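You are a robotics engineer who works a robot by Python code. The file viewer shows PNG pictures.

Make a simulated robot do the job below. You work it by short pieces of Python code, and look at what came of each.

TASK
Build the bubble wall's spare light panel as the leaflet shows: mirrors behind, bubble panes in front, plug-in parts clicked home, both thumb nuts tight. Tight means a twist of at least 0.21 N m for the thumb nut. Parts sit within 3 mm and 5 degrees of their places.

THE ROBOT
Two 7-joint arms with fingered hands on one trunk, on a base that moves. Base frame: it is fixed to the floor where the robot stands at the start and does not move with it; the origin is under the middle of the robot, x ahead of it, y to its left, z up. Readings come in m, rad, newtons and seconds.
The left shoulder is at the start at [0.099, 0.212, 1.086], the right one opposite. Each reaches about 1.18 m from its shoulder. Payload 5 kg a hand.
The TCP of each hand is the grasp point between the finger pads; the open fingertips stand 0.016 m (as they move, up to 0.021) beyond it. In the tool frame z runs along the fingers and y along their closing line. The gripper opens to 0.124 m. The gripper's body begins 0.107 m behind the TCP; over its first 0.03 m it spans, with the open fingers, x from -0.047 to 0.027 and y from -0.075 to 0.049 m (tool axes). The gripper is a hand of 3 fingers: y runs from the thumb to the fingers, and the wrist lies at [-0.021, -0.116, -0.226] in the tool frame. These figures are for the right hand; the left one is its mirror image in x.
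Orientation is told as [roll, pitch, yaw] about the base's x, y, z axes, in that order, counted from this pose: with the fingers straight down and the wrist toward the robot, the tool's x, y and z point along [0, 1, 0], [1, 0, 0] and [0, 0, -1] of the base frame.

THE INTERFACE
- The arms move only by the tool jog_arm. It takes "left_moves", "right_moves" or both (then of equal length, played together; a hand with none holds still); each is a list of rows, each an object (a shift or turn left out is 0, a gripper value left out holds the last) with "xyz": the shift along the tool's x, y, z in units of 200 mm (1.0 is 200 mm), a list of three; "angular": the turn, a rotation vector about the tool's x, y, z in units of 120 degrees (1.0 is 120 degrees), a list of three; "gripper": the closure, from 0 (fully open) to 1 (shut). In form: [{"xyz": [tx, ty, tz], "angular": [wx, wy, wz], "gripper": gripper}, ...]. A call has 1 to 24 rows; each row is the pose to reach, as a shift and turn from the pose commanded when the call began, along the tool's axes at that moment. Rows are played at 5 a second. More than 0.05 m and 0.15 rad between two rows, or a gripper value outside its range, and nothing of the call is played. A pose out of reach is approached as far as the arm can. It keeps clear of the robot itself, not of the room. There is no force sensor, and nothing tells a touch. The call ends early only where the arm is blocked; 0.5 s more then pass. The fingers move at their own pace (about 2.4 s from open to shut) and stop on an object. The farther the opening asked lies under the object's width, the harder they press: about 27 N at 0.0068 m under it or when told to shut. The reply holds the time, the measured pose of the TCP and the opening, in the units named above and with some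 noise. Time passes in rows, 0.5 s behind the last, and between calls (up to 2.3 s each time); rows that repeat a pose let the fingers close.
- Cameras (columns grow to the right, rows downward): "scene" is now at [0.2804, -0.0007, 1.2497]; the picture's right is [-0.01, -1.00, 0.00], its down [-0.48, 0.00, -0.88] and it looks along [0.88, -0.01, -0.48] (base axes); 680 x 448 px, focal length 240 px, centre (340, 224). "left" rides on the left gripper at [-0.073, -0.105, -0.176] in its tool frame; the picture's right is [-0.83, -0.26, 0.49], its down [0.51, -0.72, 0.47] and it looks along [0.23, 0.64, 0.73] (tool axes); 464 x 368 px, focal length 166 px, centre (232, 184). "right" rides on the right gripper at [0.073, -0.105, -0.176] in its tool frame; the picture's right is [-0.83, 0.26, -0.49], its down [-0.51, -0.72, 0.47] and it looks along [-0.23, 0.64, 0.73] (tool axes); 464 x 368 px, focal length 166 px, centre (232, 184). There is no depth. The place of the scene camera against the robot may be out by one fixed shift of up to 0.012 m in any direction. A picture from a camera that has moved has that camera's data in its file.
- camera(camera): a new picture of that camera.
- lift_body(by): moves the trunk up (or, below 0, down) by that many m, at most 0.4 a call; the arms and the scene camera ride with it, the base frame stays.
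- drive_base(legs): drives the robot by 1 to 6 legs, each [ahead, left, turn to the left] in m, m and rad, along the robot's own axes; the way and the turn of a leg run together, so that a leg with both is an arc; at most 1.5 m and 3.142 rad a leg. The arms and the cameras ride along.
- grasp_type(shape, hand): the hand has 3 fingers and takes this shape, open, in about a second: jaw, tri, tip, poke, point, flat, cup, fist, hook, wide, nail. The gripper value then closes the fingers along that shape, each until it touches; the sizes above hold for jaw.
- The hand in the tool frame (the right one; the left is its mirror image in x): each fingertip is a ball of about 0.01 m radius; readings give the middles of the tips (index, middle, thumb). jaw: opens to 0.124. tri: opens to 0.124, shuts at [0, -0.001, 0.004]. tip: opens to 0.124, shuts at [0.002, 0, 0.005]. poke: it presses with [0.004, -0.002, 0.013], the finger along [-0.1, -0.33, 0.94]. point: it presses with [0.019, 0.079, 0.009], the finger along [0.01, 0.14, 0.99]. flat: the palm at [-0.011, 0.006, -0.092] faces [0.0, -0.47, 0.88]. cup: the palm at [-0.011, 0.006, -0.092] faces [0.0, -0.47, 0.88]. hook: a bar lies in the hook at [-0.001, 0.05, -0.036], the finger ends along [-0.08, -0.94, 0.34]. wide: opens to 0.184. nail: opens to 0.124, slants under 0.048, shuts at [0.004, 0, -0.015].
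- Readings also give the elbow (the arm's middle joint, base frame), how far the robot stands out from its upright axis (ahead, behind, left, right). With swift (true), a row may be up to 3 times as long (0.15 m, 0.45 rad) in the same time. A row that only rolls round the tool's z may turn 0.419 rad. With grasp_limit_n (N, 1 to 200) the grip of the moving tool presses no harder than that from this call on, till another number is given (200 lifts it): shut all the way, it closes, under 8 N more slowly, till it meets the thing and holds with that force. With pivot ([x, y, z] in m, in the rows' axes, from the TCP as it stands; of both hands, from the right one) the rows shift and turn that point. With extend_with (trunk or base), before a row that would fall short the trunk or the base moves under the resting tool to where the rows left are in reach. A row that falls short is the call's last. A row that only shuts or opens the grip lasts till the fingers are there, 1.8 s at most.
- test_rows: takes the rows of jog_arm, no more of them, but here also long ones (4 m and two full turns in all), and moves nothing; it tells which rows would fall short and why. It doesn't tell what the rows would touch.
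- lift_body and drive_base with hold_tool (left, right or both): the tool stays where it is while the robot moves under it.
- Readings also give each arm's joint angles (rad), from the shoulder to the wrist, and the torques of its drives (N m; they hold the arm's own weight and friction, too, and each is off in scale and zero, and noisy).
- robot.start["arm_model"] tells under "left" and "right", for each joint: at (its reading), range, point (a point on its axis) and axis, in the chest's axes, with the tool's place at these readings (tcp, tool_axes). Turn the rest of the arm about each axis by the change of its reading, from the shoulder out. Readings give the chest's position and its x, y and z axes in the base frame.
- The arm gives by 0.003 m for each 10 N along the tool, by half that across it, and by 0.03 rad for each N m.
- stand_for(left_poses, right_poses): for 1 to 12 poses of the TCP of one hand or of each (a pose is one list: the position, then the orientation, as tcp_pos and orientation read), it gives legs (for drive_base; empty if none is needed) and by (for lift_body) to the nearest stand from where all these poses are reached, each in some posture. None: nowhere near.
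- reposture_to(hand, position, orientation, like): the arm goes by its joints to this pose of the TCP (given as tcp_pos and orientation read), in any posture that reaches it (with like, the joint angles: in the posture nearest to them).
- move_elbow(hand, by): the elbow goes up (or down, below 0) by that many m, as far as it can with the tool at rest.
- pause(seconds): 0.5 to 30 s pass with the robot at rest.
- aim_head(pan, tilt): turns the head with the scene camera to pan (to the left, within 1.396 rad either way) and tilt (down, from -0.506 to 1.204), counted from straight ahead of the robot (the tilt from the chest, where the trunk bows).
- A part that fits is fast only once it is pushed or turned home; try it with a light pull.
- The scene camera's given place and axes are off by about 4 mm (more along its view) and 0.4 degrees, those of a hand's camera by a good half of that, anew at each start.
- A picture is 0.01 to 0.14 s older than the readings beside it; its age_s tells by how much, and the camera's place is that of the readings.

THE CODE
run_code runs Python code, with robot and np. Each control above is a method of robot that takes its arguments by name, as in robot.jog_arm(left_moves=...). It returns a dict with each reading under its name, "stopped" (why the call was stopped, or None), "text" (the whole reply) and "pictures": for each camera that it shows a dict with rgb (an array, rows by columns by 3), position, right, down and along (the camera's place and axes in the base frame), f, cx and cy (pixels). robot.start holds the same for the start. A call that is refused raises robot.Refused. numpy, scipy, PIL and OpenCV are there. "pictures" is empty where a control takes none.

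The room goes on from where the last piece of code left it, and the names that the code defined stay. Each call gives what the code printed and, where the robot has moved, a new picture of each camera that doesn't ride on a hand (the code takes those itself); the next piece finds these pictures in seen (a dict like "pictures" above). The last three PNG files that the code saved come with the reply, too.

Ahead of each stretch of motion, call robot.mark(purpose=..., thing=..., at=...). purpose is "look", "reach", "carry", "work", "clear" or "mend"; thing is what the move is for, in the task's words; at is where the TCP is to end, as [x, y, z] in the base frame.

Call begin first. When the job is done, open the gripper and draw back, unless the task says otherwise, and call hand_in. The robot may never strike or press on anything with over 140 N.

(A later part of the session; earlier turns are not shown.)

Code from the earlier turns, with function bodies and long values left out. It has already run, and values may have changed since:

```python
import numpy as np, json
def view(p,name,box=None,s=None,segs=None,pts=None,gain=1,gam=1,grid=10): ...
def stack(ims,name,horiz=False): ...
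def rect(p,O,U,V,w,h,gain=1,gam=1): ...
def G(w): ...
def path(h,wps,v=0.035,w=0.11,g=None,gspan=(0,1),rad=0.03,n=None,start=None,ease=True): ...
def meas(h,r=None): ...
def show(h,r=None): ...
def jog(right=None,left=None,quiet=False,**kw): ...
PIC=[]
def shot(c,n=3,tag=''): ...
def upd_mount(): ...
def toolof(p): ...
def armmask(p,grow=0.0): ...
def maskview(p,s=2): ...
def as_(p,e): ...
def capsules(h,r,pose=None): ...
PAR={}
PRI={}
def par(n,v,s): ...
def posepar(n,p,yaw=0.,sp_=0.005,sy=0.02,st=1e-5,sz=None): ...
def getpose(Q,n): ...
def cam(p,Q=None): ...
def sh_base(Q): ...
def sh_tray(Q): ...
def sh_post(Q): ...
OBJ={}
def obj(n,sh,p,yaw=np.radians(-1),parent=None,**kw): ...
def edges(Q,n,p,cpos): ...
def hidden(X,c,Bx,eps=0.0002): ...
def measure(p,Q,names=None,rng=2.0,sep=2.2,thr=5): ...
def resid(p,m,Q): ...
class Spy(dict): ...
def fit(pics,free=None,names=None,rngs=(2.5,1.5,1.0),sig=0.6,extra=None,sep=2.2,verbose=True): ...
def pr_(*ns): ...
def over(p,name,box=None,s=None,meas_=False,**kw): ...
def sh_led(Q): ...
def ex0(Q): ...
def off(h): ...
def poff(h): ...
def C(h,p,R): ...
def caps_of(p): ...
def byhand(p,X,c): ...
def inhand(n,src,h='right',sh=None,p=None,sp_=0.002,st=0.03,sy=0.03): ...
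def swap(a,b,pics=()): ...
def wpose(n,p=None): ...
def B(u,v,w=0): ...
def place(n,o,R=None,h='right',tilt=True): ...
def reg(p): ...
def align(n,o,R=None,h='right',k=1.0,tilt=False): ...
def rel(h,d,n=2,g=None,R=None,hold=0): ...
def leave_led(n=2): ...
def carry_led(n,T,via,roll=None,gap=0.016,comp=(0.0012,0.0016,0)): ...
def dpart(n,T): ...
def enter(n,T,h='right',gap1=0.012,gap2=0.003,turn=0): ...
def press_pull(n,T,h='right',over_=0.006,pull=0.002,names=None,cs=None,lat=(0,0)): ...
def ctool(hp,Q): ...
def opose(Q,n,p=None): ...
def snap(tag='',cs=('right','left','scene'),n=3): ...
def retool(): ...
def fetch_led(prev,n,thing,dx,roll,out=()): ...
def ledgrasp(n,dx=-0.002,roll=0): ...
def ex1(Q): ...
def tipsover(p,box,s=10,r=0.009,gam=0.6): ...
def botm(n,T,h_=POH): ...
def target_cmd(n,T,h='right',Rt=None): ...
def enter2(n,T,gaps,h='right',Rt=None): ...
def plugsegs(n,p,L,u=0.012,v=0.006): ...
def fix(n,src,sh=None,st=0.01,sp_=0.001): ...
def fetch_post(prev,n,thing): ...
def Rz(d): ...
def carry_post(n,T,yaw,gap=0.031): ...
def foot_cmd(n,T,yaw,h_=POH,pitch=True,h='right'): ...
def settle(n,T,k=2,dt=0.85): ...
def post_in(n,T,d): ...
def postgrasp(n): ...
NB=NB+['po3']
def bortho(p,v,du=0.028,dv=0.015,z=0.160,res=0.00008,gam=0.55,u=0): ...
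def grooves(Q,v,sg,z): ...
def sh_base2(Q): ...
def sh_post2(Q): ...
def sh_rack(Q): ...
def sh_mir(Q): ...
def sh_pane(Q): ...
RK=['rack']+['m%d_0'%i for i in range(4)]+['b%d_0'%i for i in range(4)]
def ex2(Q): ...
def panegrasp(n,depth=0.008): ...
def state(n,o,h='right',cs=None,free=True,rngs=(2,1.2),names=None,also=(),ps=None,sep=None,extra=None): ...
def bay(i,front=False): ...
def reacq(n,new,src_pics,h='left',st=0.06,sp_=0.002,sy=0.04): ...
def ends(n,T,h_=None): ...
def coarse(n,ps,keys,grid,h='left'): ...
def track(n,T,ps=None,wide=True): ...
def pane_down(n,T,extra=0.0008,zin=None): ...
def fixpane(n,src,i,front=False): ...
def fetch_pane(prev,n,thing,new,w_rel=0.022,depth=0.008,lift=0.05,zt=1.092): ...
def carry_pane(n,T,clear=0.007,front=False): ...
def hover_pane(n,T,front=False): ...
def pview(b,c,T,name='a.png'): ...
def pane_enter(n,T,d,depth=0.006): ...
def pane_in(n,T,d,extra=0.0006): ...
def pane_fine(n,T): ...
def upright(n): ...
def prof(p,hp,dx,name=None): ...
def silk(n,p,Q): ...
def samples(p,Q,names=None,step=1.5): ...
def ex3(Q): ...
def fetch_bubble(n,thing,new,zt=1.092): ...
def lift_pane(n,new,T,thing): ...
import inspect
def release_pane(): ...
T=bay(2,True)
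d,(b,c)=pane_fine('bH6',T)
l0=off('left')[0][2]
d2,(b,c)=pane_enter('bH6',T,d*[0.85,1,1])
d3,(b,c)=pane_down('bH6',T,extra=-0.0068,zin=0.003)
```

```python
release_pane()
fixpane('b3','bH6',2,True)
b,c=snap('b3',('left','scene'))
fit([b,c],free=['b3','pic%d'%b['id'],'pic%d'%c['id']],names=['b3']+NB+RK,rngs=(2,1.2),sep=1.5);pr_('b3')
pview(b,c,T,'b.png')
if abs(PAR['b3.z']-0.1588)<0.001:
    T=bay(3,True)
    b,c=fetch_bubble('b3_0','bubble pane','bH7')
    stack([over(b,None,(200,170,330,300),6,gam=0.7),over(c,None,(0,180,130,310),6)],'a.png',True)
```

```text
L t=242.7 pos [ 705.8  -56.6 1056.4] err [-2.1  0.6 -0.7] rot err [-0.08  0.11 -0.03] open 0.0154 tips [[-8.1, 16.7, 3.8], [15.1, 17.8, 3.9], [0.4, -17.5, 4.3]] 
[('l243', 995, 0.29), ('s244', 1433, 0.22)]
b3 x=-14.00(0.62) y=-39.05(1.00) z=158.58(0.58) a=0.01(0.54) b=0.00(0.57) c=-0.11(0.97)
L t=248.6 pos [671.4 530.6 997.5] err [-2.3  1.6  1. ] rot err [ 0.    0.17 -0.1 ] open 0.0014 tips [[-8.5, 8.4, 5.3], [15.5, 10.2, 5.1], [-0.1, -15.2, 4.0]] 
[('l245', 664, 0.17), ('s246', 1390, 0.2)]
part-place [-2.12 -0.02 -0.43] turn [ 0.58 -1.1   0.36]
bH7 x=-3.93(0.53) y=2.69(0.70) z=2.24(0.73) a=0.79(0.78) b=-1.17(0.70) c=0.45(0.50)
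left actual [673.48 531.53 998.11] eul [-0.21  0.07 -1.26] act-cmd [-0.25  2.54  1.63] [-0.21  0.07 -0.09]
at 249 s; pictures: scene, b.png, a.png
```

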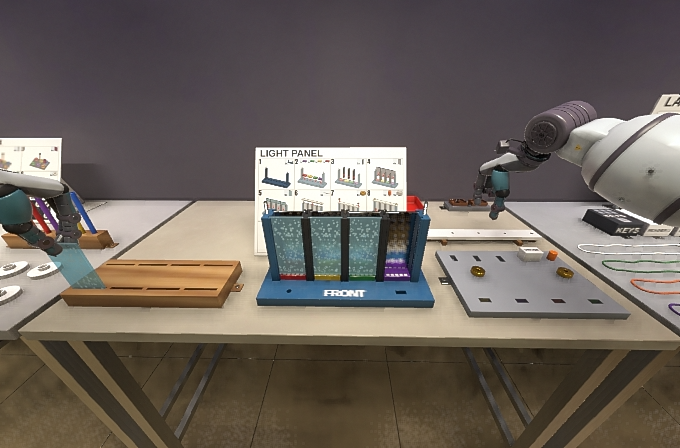

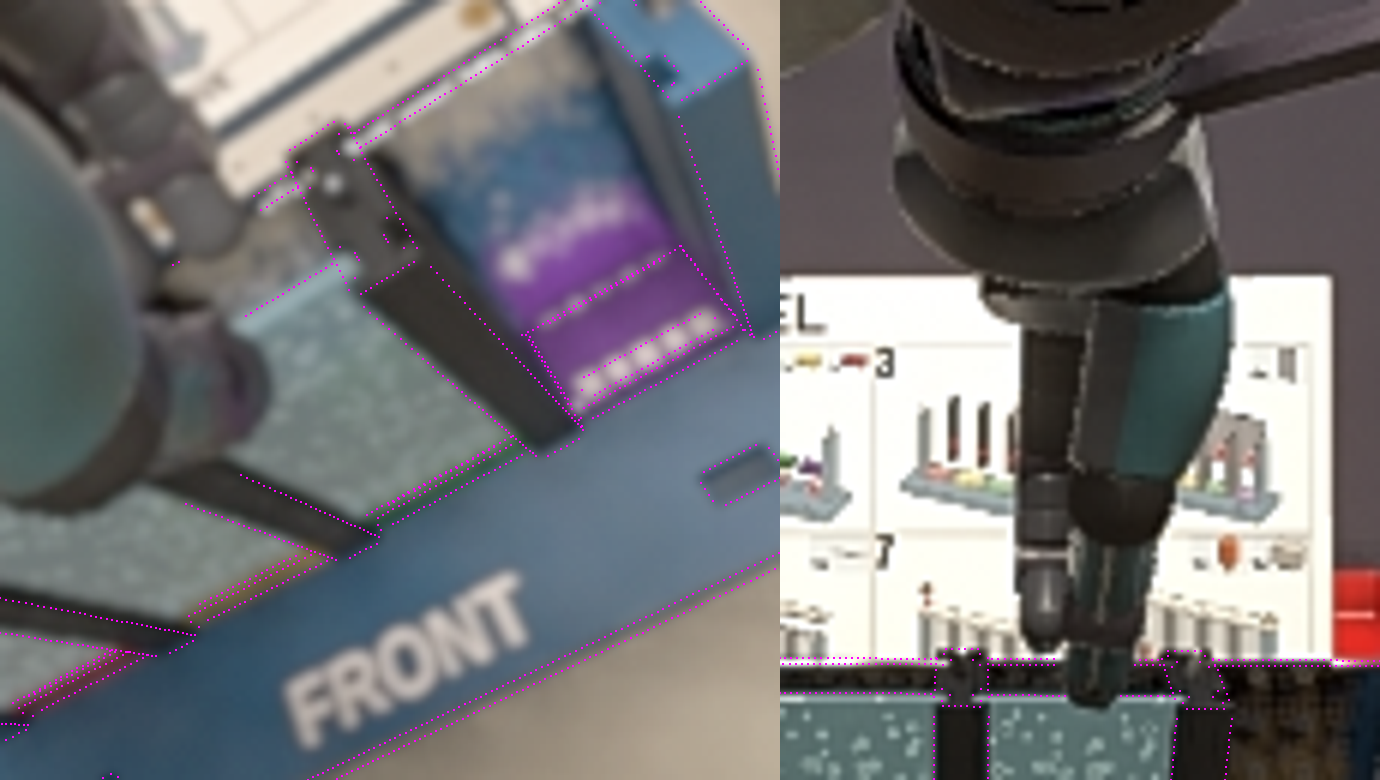

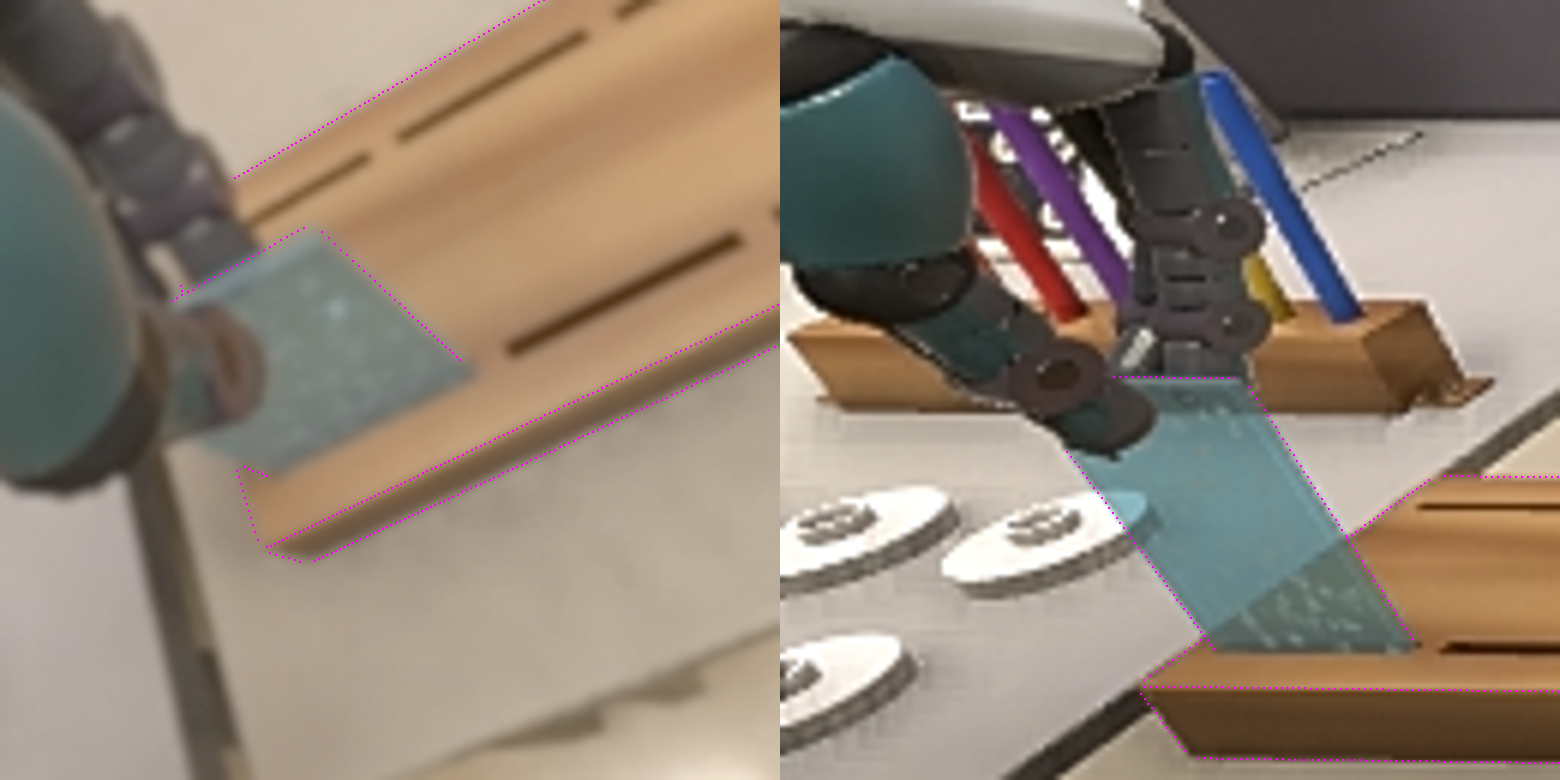

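```python
b,c=lift_pane('bH7','bH8',T,'bubble pane')
stack([over(b,None,(200,170,330,300),6,gam=0.7),over(c,None,(0,150,130,310),5)],'a.png',True)
```

```text
L t=250.3 pos [ 673.2  529.5 1096.2] err [-0.5  0.5 -0.3] rot err [-0.11  0.17 -0.1 ] open 0.0005 tips [[-8.3, 10.0, 5.4], [16.4, 8.0, 4.6], [0.1, -11.6, 2.8]] 
coarse (np.float64(105.84685680793145), (np.float64(-0.05235987755982989), np.float64(0.05235987755982989)))
[('l247', 635, 0.19), ('s248', 1435, 0.24)]
part-place [-47.59 663.6   67.14] turn [-3.23  5.45 -1.04]
bH8 x=-2.50(0.57) y=2.58(0.64) z=2.56(0.61) a=-2.98(0.47) b=5.41(0.27) c=-0.95(0.54)
left actual [ 673.97  531.82 1098.69] eul [-0.25  0.04 -1.23] act-cmd [0.23 2.83 2.21] [-0.25  0.05 -0.06]
at 250 s; pictures: scene, a.png
```

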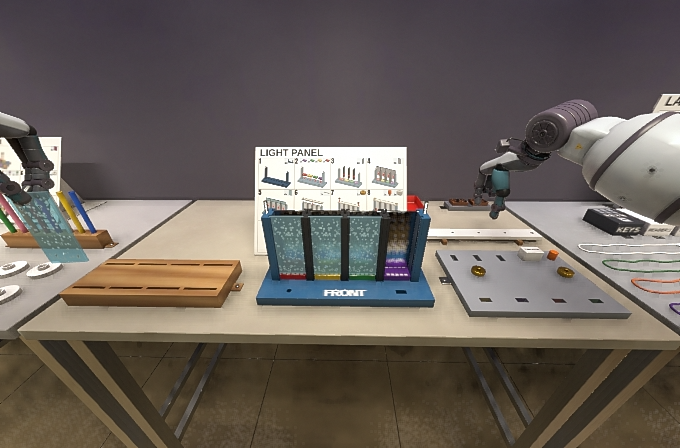

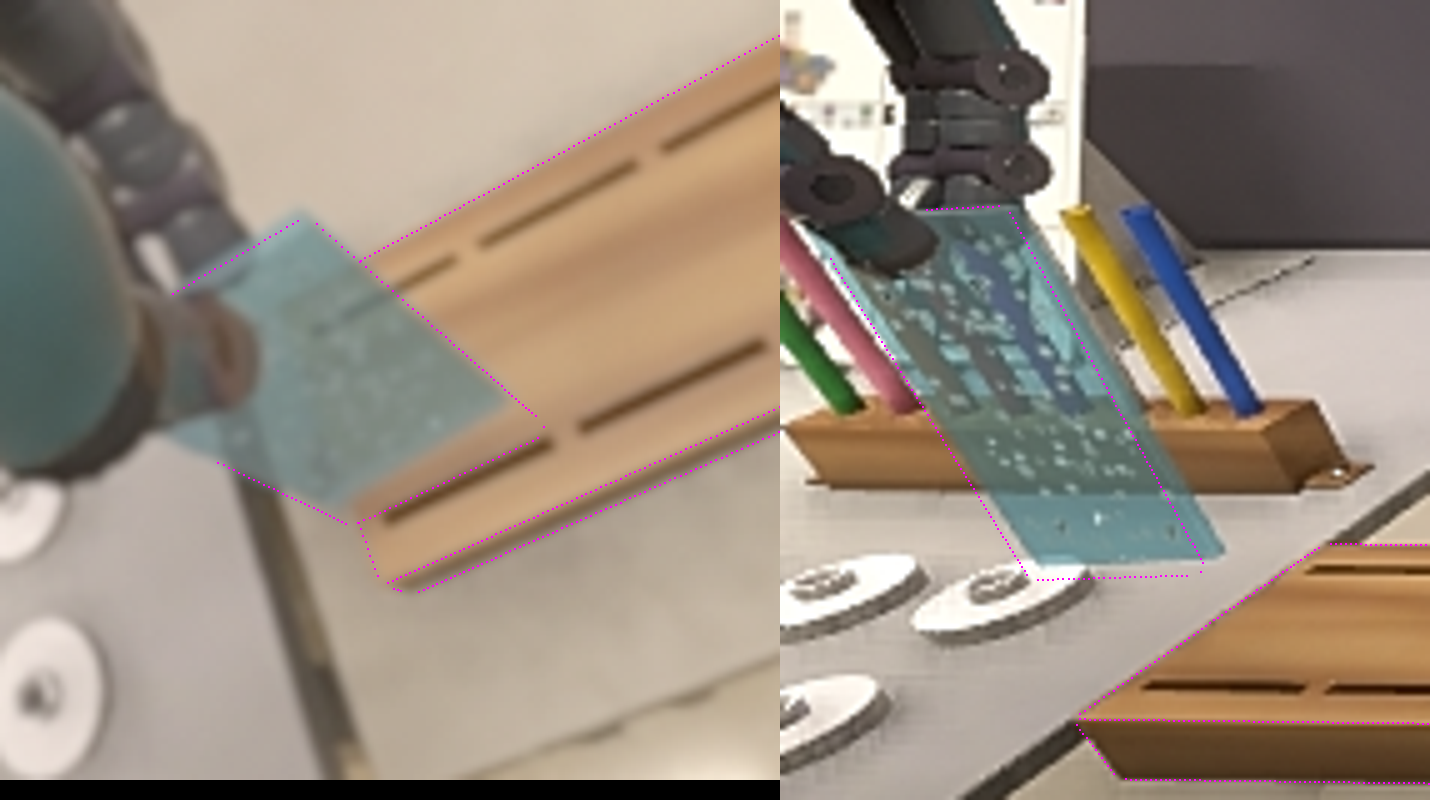

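```python
ps=[b,c]
for bb,aa in ((0.0,-0.02),(0.015,-0.025),(0.02,-0.01)):
    PAR['bH8.b']=bb;PAR['bH8.a']=aa;PAR['bH8.c']=0.01;PAR['bH8.x']=-0.002;PAR['bH8.y']=0.0027
    b,c=state('bH8',T,'left',names=['bH8']+NB+RK,ps=ps,rngs=(2.5,1.6,1.2))
stack([over(b,None,(200,170,330,300),6,gam=0.7),over(c,None,(0,150,130,310),5)],'a.png',True)
```

```text
[('l247', 626, 0.18), ('s248', 1454, 0.24)]
part-place [-45.94 663.29  66.63] turn [-1.06  1.47  0.57]
bH8 x=-1.17(0.48) y=2.61(0.54) z=2.36(0.60) a=-0.82(0.40) b=1.41(0.29) c=0.65(0.58)
left actual [ 674.29  531.47 1098.37] eul [-0.25  0.06 -1.24] act-cmd [0.56 2.48 1.89] [-0.24  0.07 -0.08]
[('l247', 631, 0.18), ('s248', 1457, 0.24)]
part-place [-46.22 663.41  66.68] turn [-1.06  1.64  1.71]
bH8 x=-1.44(0.50) y=2.71(0.54) z=2.38(0.60) a=-0.81(0.38) b=1.57(0.28) c=1.79(0.65)
left actual [ 674.27  531.5  1098.41] eul [-0.25  0.06 -1.24] act-cmd [0.54 2.51 1.93] [-0.24  0.07 -0.08]
[('l247', 643, 0.16), ('s248', 1472, 0.23)]
part-place [-46.96 663.67  66.98] turn [-0.92  1.77  4.09]
bH8 x=-2.04(0.45) y=2.82(0.51) z=2.51(0.58) a=-0.68(0.33) b=1.70(0.23) c=4.17(0.45)
left actual [ 674.14  531.64 1098.57] eul [-0.25  0.05 -1.23] act-cmd [0.41 2.65 2.09] [-0.24  0.06 -0.07]
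at 250 s; pictures: a.png
```

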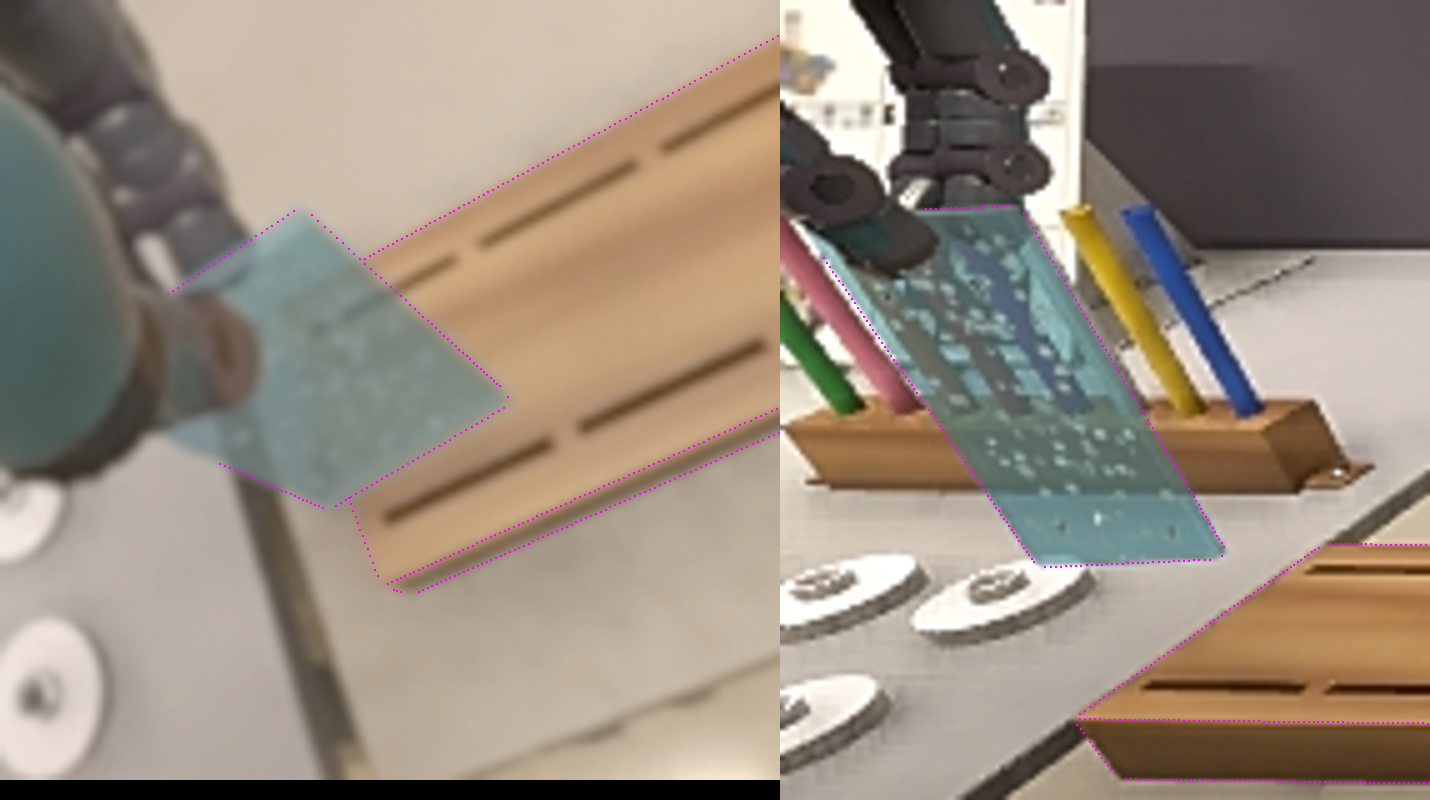

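```python
robot.mark(purpose='carry',thing='bubble pane',at=place('bH8',T,h='left')[0].tolist())
d,(b,c)=hover_pane('bH8',T,front=True);print(d,upright('bH8'));pview(b,c,T)
```

```text
L t=255.6 pos [ 705.7 -135.4 1183.2] err [-0.9 -1.2 -0.4] rot err [-0.06 -0.07 -0.26] open 0.0014 tips [[-8.3, 10.0, 5.4], [15.2, 7.2, 4.1], [0.1, -11.6, 2.8]] 
coarse (np.float64(162.98241231026802), (np.float64(0.026179938779914945), np.float64(0.0)))
[('l249', 624, 0.29), ('s250', 1465, 0.24)]
part-place [ -0.64  -0.97 154.14] turn [ 1.31 -0.47  1.44]
bH8 x=-2.25(0.50) y=2.53(0.41) z=2.91(0.47) a=0.74(0.28) b=1.42(0.29) c=5.74(0.95)
left actual [ 707.08 -133.63 1185.36] eul [ 0.76 -1.82 -5.48] act-cmd [0.49 0.61 1.75] [-0.06 -0.17 -0.13]
lower corners vs groove mouths (left,right) [-0.39  2.34  8.75] [1.33 2.38 7.2 ]
[0.0005 0.0024 0.008 ] False
at 256 s; pictures: scene, a.png
```

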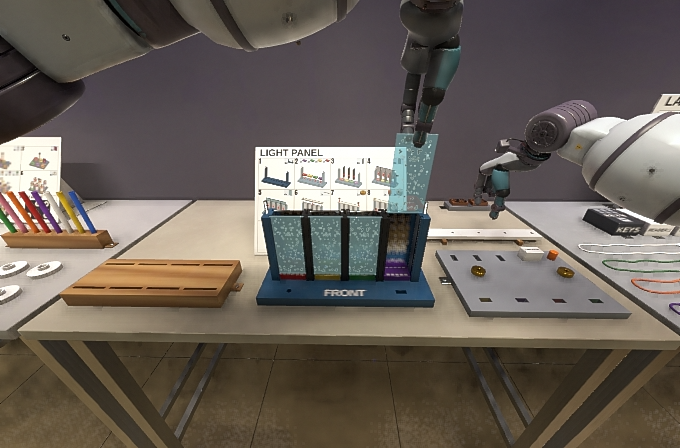

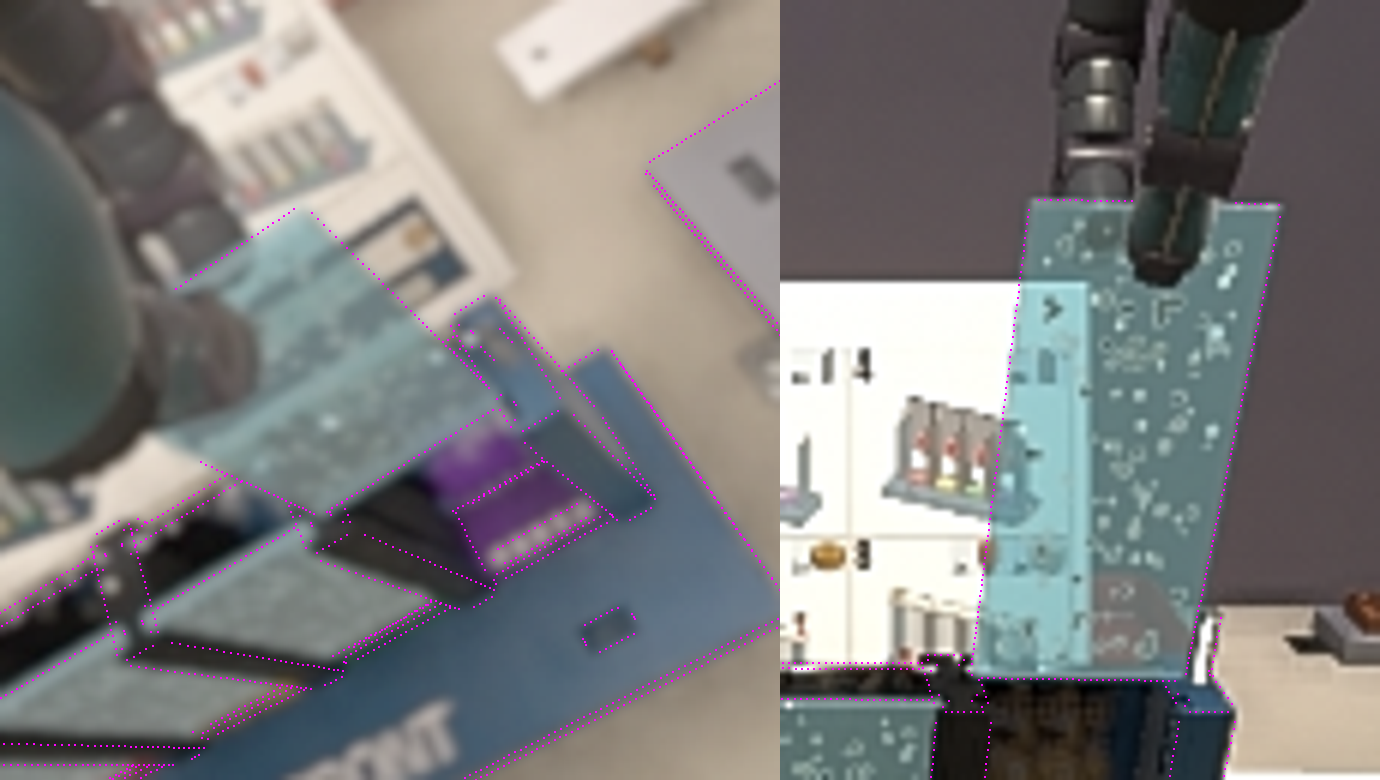

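```python
d,(b,c)=pane_fine('bH8',T);print(d,upright('bH8'));pview(b,c,T)
```

```text
L t=256.4 pos [ 706.3 -134.5 1177. ] err [-0.9 -1.1 -1.7] rot err [ 0.05  0.15 -0.16] open 0.0014 tips [[-8.3, 10.0, 5.4], [15.2, 7.2, 4.1], [0.1, -11.6, 2.8]] 
[('l251', 580, 0.26), ('s252', 1457, 0.25)]
part-place [ -0.36  -0.06 148.54] turn [-0.04  0.58 -0.12]
bH8 x=-2.28(0.51) y=2.45(0.41) z=3.39(0.47) a=0.66(0.27) b=1.68(0.27) c=5.56(0.83)
left actual [ 707.32 -132.76 1179.32] eul [-0.59 -1.17 -6.82] act-cmd [0.17 0.63 0.61] [-0.02  0.14 -0.05]
lower corners vs groove mouths (left,right) [-1.75 -0.16  2.33] [-1.9  -0.16  2.38]
[-0.0018 -0.0002  0.0024] True
at 256 s; pictures: scene, a.png
```

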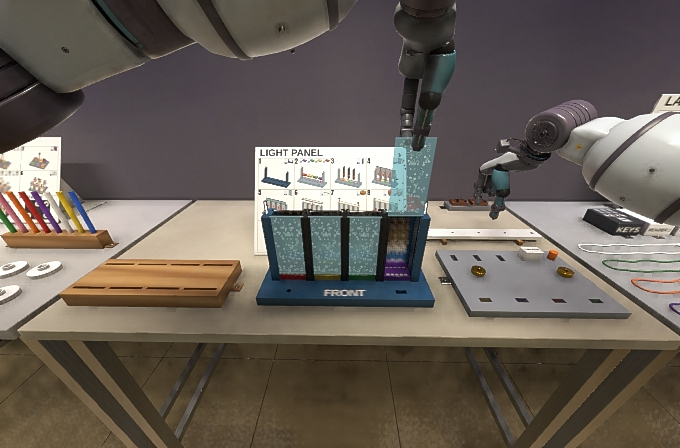

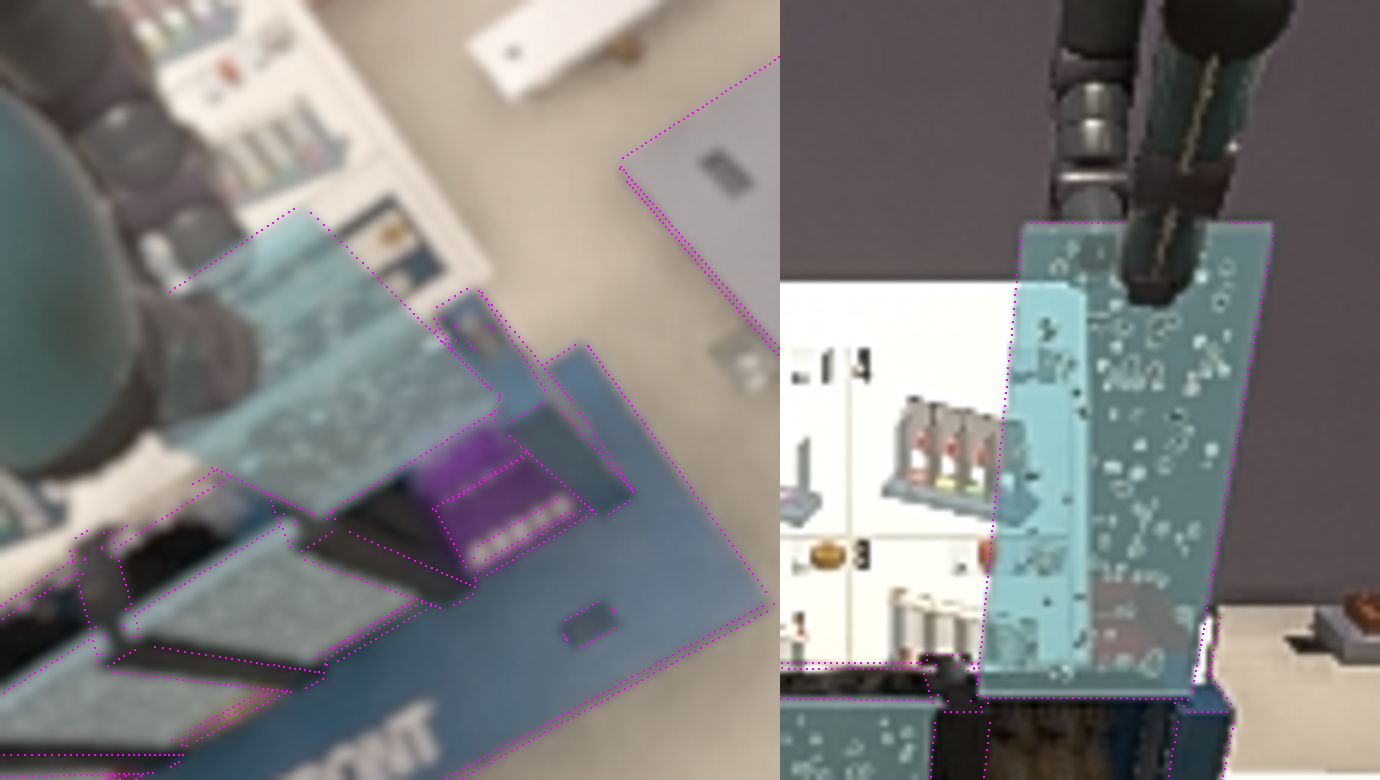

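```python
zin=PAR['bH8.z'];l0=off('left')[0][2]
d2,(b,c)=pane_enter('bH8',T,d*[0.85,1,1]);print(d2,'lag change',(off('left')[0][2]-l0)*1000);pview(b,c,T)
```

```text
L t=257.4 pos [ 707.4 -132.  1168.3] err [-1.3  1.3 -2.1] rot err [ 0.12  0.2  -0.05] open 0.0012 tips [[-8.3, 10.0, 5.4], [15.2, 7.2, 4.1], [0.1, -11.6, 2.8]] 
[('l253', 603, 0.26), ('s254', 1443, 0.24)]
part-place [  0.81   1.63 140.1 ] turn [-0.29  0.61 -0.39]
bH8 x=-2.49(0.50) y=2.59(0.43) z=3.44(0.48) a=0.40(0.31) b=1.73(0.25) c=5.26(0.85)
left actual [ 708.72 -131.26 1170.82] eul [-0.59 -1.17 -6.79] act-cmd [0.01 2.   0.46] [-0.03  0.13 -0.02]
lower corners vs groove mouths (left,right) [-0.51  0.9  -6.27] [-0.97  0.9  -5.92]
[-0.0007  0.0009 -0.0061] lag change -0.14397950047650987
at 257 s; pictures: scene, a.png
```

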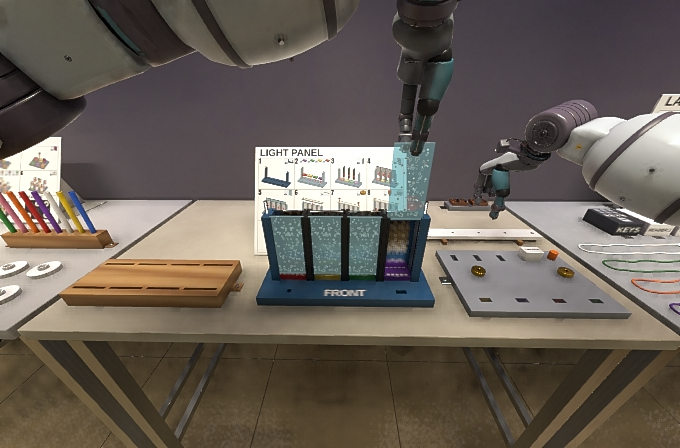

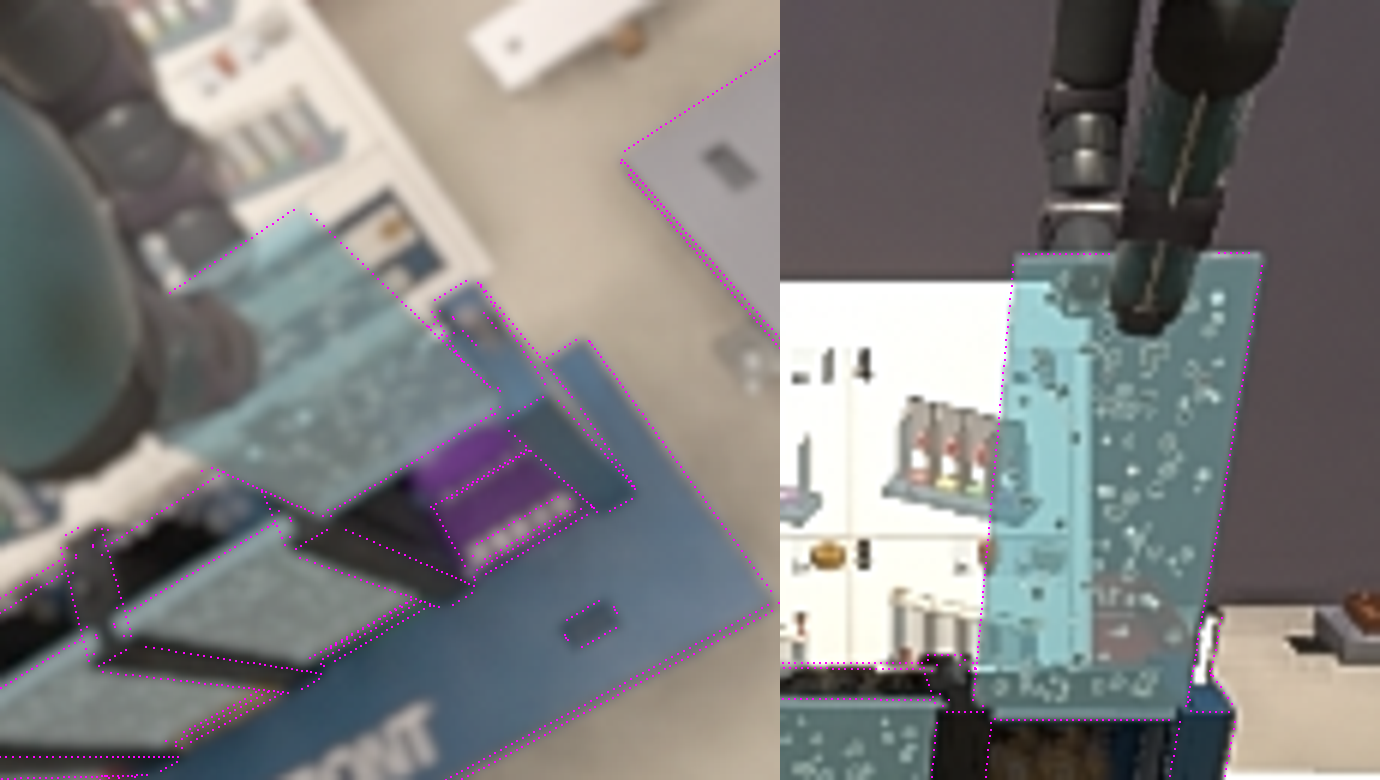

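```python
d3,(b,c)=pane_down('bH8',T,extra=-0.0085,zin=0.0033);print(d3,'lag change',(off('left')[0][2]-l0)*1000);pview(b,c,T)
```

```text
L t=259.3 pos [ 708.8 -134.5 1039.1] err [ 0.7 -0.1  0.2] rot err [ 0.    0.22 -0.05] open 0.0013 tips [[-7.8, 9.2, 3.9], [15.5, 7.2, 4.5], [0.1, -11.6, 2.8]] 
[('l255', 1024, 0.26), ('s256', 1360, 0.23)]
part-place [ 0.97 -0.14  8.8 ] turn [-0.57  0.44 -0.8 ]
bH8 x=-2.33(0.58) y=3.07(0.53) z=2.65(0.59) a=0.12(1.62) b=1.55(0.30) c=4.77(1.48)
left actual [ 708.61 -133.48 1040.32] eul [-0.6  -1.16 -6.72] act-cmd [0.5  0.91 1.41] [-0.03  0.15  0.05]
lower corners vs groove mouths (left,right) [   0.31   -1.58 -137.72] [  -0.64   -1.57 -137.05]
[-0.0002 -0.0016 -0.1374] lag change 0.8076777480097164
at 259 s; pictures: scene, a.png
```

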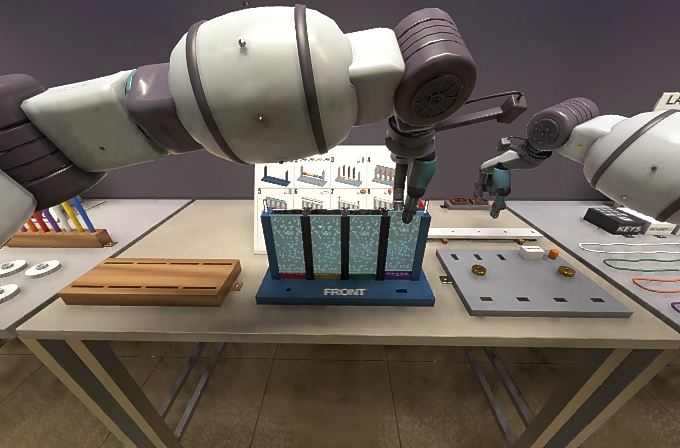

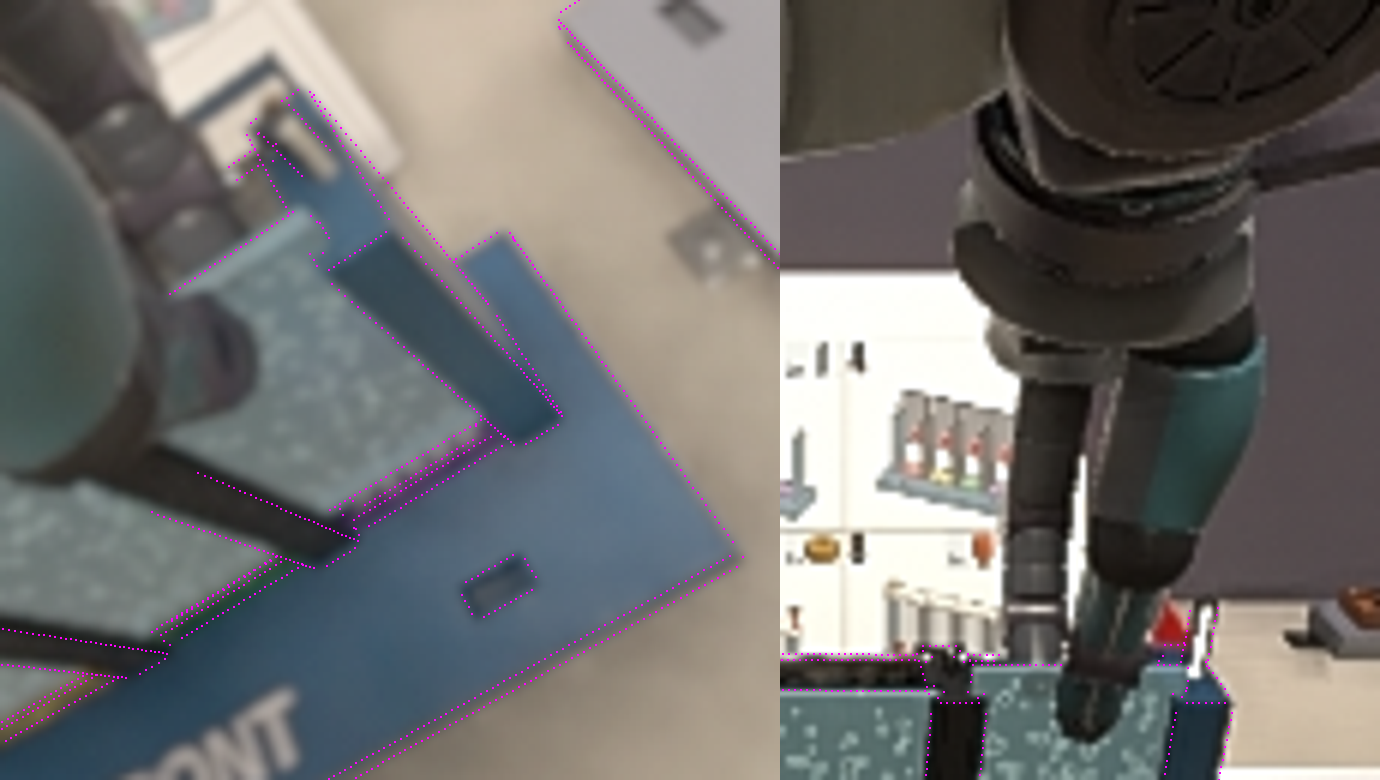

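```python
release_pane()
fixpane('b4','bH8',3,True)
b,c=snap('b4',('left','scene'))
fit([b,c],free=['b4','pic%d'%b['id'],'pic%d'%c['id']],names=['b4']+NB+RK,rngs=(2,1.2),sep=1.5);pr_('b4')
pview(b,c,T,'b.png')
a,=snap('bar',('right',))
view(a,None,2,'a.png') if False else None
from PIL import Image
Image.fromarray(a['rgb']).resize((464*3,368*3),Image.LANCZOS).save('a.png')
```

```text
L t=260.5 pos [ 705.3 -134.6 1059.2] err [-1.3 -0.2  0.3] rot err [ 0.05  0.15 -0.05] open 0.0124 tips [[-8.2, 15.5, 5.2], [15.0, 14.8, 4.2], [0.3, -16.7, 3.1]] 
[('l257', 982, 0.28), ('s258', 1339, 0.23)]
b4 x=-13.36(0.57) y=-117.14(1.00) z=158.90(0.57) a=-0.03(0.54) b=0.17(0.32) c=0.16(0.84)
at 261 s; pictures: scene, b.png, a.png
```

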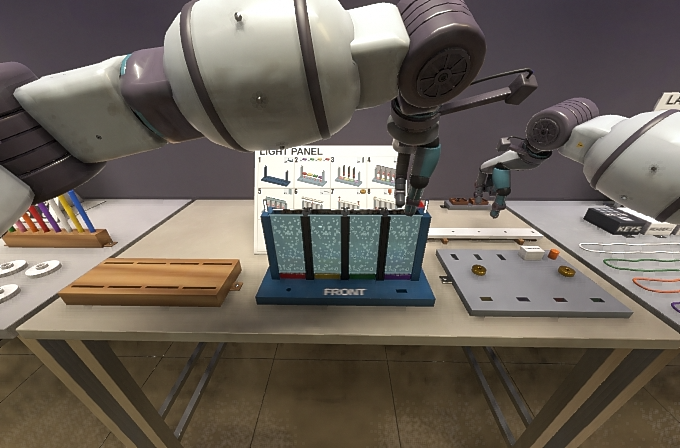

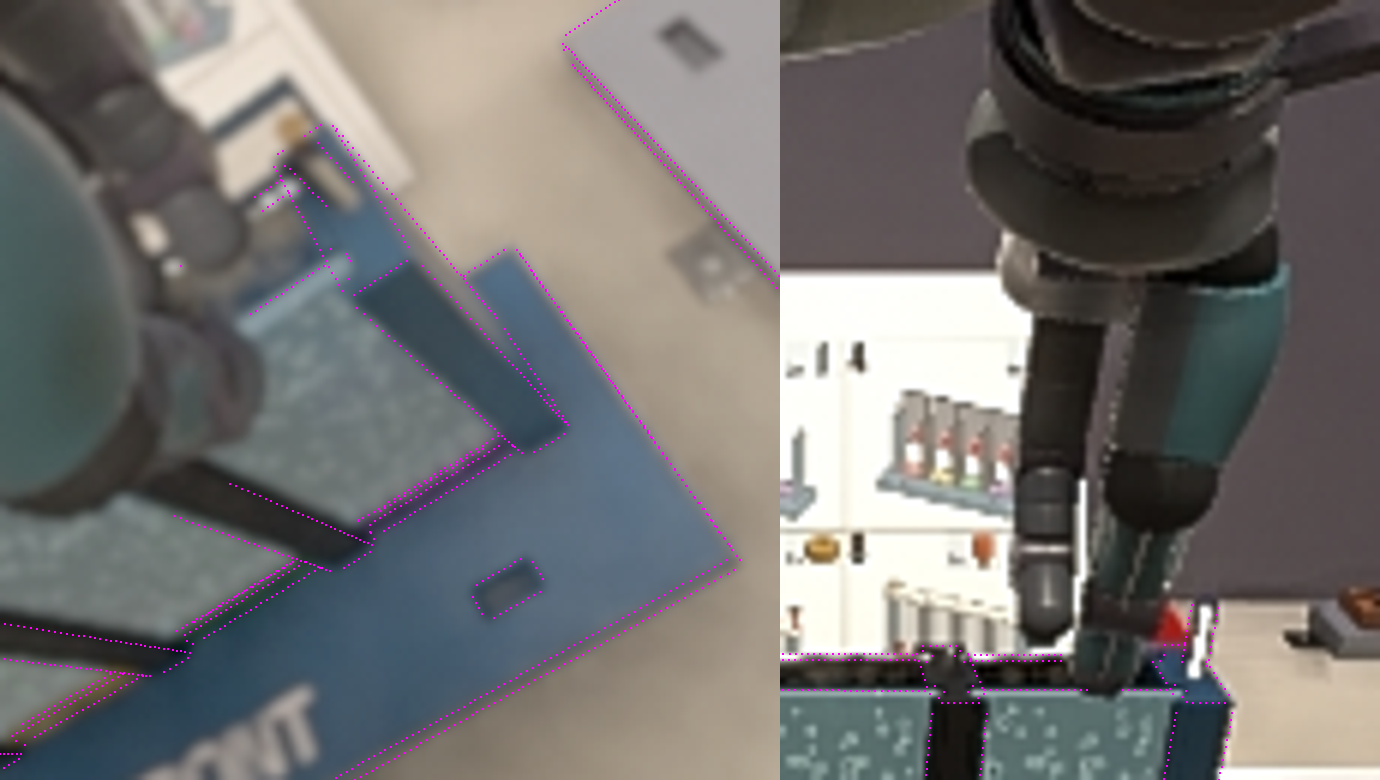

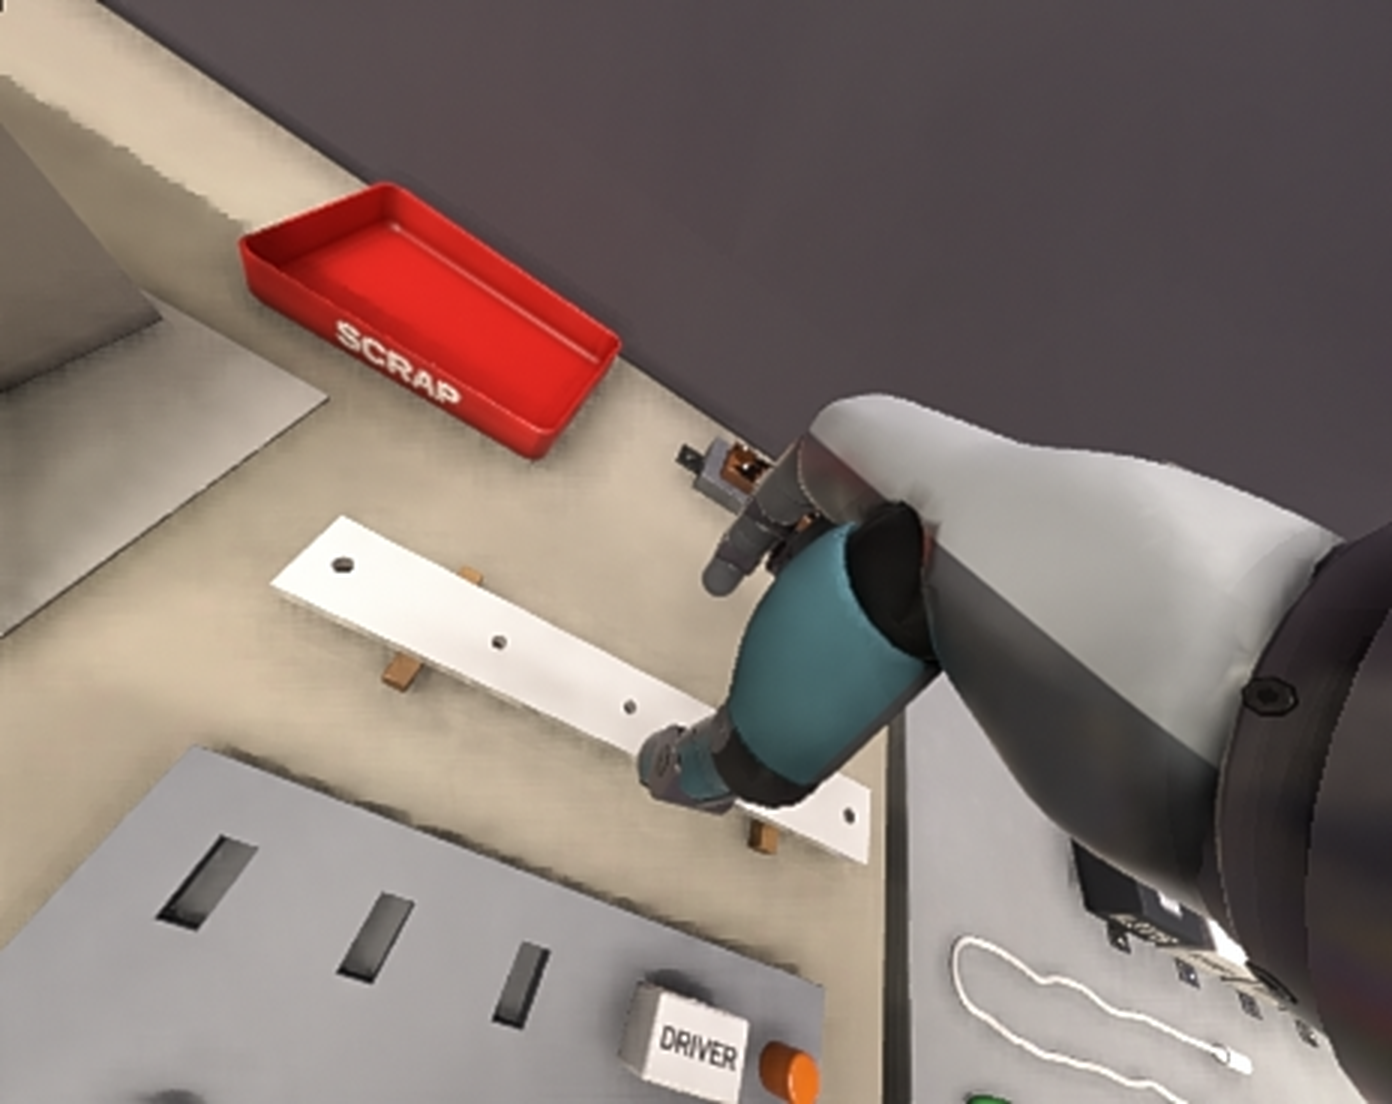

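```python
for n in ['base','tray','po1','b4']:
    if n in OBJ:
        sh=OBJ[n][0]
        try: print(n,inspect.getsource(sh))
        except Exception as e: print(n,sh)
print({k:round(v*1000,2) for k,v in PAR.items() if not k.startswith('pic') and not any(k.startswith(o+'.') for o in OBJ if o not in('base','tray'))})
print([(p['id'],p['cam'][0],p['tag']) for p in PIC if p['cam']=='right'])
```

```text
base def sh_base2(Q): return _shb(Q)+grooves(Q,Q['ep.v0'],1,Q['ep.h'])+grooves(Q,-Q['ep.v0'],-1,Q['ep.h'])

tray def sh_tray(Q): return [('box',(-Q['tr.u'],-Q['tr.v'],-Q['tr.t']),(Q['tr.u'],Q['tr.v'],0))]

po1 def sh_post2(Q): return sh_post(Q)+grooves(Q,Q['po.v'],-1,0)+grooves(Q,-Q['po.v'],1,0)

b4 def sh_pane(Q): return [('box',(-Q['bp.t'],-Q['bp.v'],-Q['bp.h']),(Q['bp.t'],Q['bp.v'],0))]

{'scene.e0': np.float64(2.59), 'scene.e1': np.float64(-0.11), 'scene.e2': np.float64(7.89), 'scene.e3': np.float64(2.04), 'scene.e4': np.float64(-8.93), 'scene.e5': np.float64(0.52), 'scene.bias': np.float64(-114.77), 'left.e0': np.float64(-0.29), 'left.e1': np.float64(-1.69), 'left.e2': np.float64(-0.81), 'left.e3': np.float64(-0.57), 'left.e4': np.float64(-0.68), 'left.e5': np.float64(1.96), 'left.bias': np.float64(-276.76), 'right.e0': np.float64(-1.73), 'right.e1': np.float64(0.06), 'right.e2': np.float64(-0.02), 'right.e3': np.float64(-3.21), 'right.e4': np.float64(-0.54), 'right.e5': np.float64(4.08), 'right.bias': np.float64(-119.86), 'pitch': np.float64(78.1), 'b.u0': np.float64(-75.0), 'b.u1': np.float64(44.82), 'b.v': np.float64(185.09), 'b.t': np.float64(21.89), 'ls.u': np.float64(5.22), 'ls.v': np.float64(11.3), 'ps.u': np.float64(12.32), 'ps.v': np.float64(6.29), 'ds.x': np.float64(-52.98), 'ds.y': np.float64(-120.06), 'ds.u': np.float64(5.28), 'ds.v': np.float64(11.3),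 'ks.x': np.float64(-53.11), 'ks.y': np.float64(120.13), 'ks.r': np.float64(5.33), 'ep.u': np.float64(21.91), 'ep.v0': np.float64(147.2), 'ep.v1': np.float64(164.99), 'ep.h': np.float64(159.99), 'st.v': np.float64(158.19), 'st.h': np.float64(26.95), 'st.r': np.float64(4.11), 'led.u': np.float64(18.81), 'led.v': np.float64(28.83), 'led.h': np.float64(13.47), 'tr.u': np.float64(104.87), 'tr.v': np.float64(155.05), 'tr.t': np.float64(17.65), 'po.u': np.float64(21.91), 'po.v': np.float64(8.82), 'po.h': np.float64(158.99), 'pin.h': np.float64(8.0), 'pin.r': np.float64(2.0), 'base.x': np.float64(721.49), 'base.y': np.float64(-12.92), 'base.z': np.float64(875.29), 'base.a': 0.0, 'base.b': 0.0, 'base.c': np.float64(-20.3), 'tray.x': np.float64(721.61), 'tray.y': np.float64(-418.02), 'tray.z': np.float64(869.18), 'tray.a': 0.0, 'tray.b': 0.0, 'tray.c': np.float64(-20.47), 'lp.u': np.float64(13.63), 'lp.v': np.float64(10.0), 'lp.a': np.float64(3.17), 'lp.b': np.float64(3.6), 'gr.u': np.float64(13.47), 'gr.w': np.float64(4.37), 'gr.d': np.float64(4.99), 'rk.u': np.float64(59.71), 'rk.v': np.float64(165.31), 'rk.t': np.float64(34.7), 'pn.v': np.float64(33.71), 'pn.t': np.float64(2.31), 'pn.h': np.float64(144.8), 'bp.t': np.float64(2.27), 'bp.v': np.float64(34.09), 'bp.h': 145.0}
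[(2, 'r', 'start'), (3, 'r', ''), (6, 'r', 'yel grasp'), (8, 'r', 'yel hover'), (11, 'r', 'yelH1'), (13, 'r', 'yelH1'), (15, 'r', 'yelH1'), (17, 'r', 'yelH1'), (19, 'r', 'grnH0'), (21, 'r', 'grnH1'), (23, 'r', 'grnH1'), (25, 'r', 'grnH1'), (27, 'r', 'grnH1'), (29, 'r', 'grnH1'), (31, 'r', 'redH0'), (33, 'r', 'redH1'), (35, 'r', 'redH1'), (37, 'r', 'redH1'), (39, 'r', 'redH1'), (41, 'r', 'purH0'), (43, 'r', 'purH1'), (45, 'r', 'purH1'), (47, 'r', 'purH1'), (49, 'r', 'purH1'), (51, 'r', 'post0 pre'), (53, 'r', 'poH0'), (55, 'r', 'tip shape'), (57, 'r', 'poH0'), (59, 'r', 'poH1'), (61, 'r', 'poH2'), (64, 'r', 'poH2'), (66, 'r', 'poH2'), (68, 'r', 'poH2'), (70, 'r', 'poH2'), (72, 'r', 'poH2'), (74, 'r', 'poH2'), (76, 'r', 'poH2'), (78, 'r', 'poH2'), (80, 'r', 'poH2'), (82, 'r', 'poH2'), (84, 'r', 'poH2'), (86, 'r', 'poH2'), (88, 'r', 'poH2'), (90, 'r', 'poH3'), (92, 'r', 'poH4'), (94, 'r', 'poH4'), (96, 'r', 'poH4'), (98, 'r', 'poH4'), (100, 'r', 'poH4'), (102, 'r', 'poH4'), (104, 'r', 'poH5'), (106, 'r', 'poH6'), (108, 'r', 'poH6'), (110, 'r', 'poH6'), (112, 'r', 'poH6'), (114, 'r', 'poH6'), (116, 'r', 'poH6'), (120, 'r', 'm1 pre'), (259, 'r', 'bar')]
at 261 s; pictures: none, as the robot has not moved
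```

```python
byid={p['id']:p for p in PIC}
par('bar.u',0.022,0.003);par('bar.v',0.172,0.005);par('bar.t',0.010,0.003);par('bar.r1',0.0047,0.001);par('bar.r2',0.003,0.001);par('bar.hv',0.158,0.001)
def sh_bar(Q):
    S=[('box',(-Q['br.u'],-Q['br.v'],-Q['br.t']),(Q['br.u'],Q['br.v'],0))]
    for m in(1,-1): S.append(('disc',0,m*Q['br.hv'],0,Q['br.r1'],8))
    for k in(-1,0,1): S.append(('disc',0,k*Q['pitch'],0,Q['br.r2'],6))
    return S
for k in ['u','v','t','r1','r2','hv']:
    par('br.'+k,PAR['bar.'+k],PRI['bar.'+k][1]);PAR.pop('bar.'+k);PRI.pop('bar.'+k)
obj('bar0',sh_bar,(0.9112,-0.4213,0.876),yaw=np.radians(-1.0),sp_=0.004,sy=0.03)
bp=[byid[i] for i in (259,120,104,90,51,57,249,251,253,258,250,105)]
swap(None,'bar0',bp)
a=byid[259]
stack([over(a,None,(70,150,300,300),5),over(byid[253],None,(260,140,360,220),6)],'a.png',False)
```

```text
at 261 s; pictures: a.png
```

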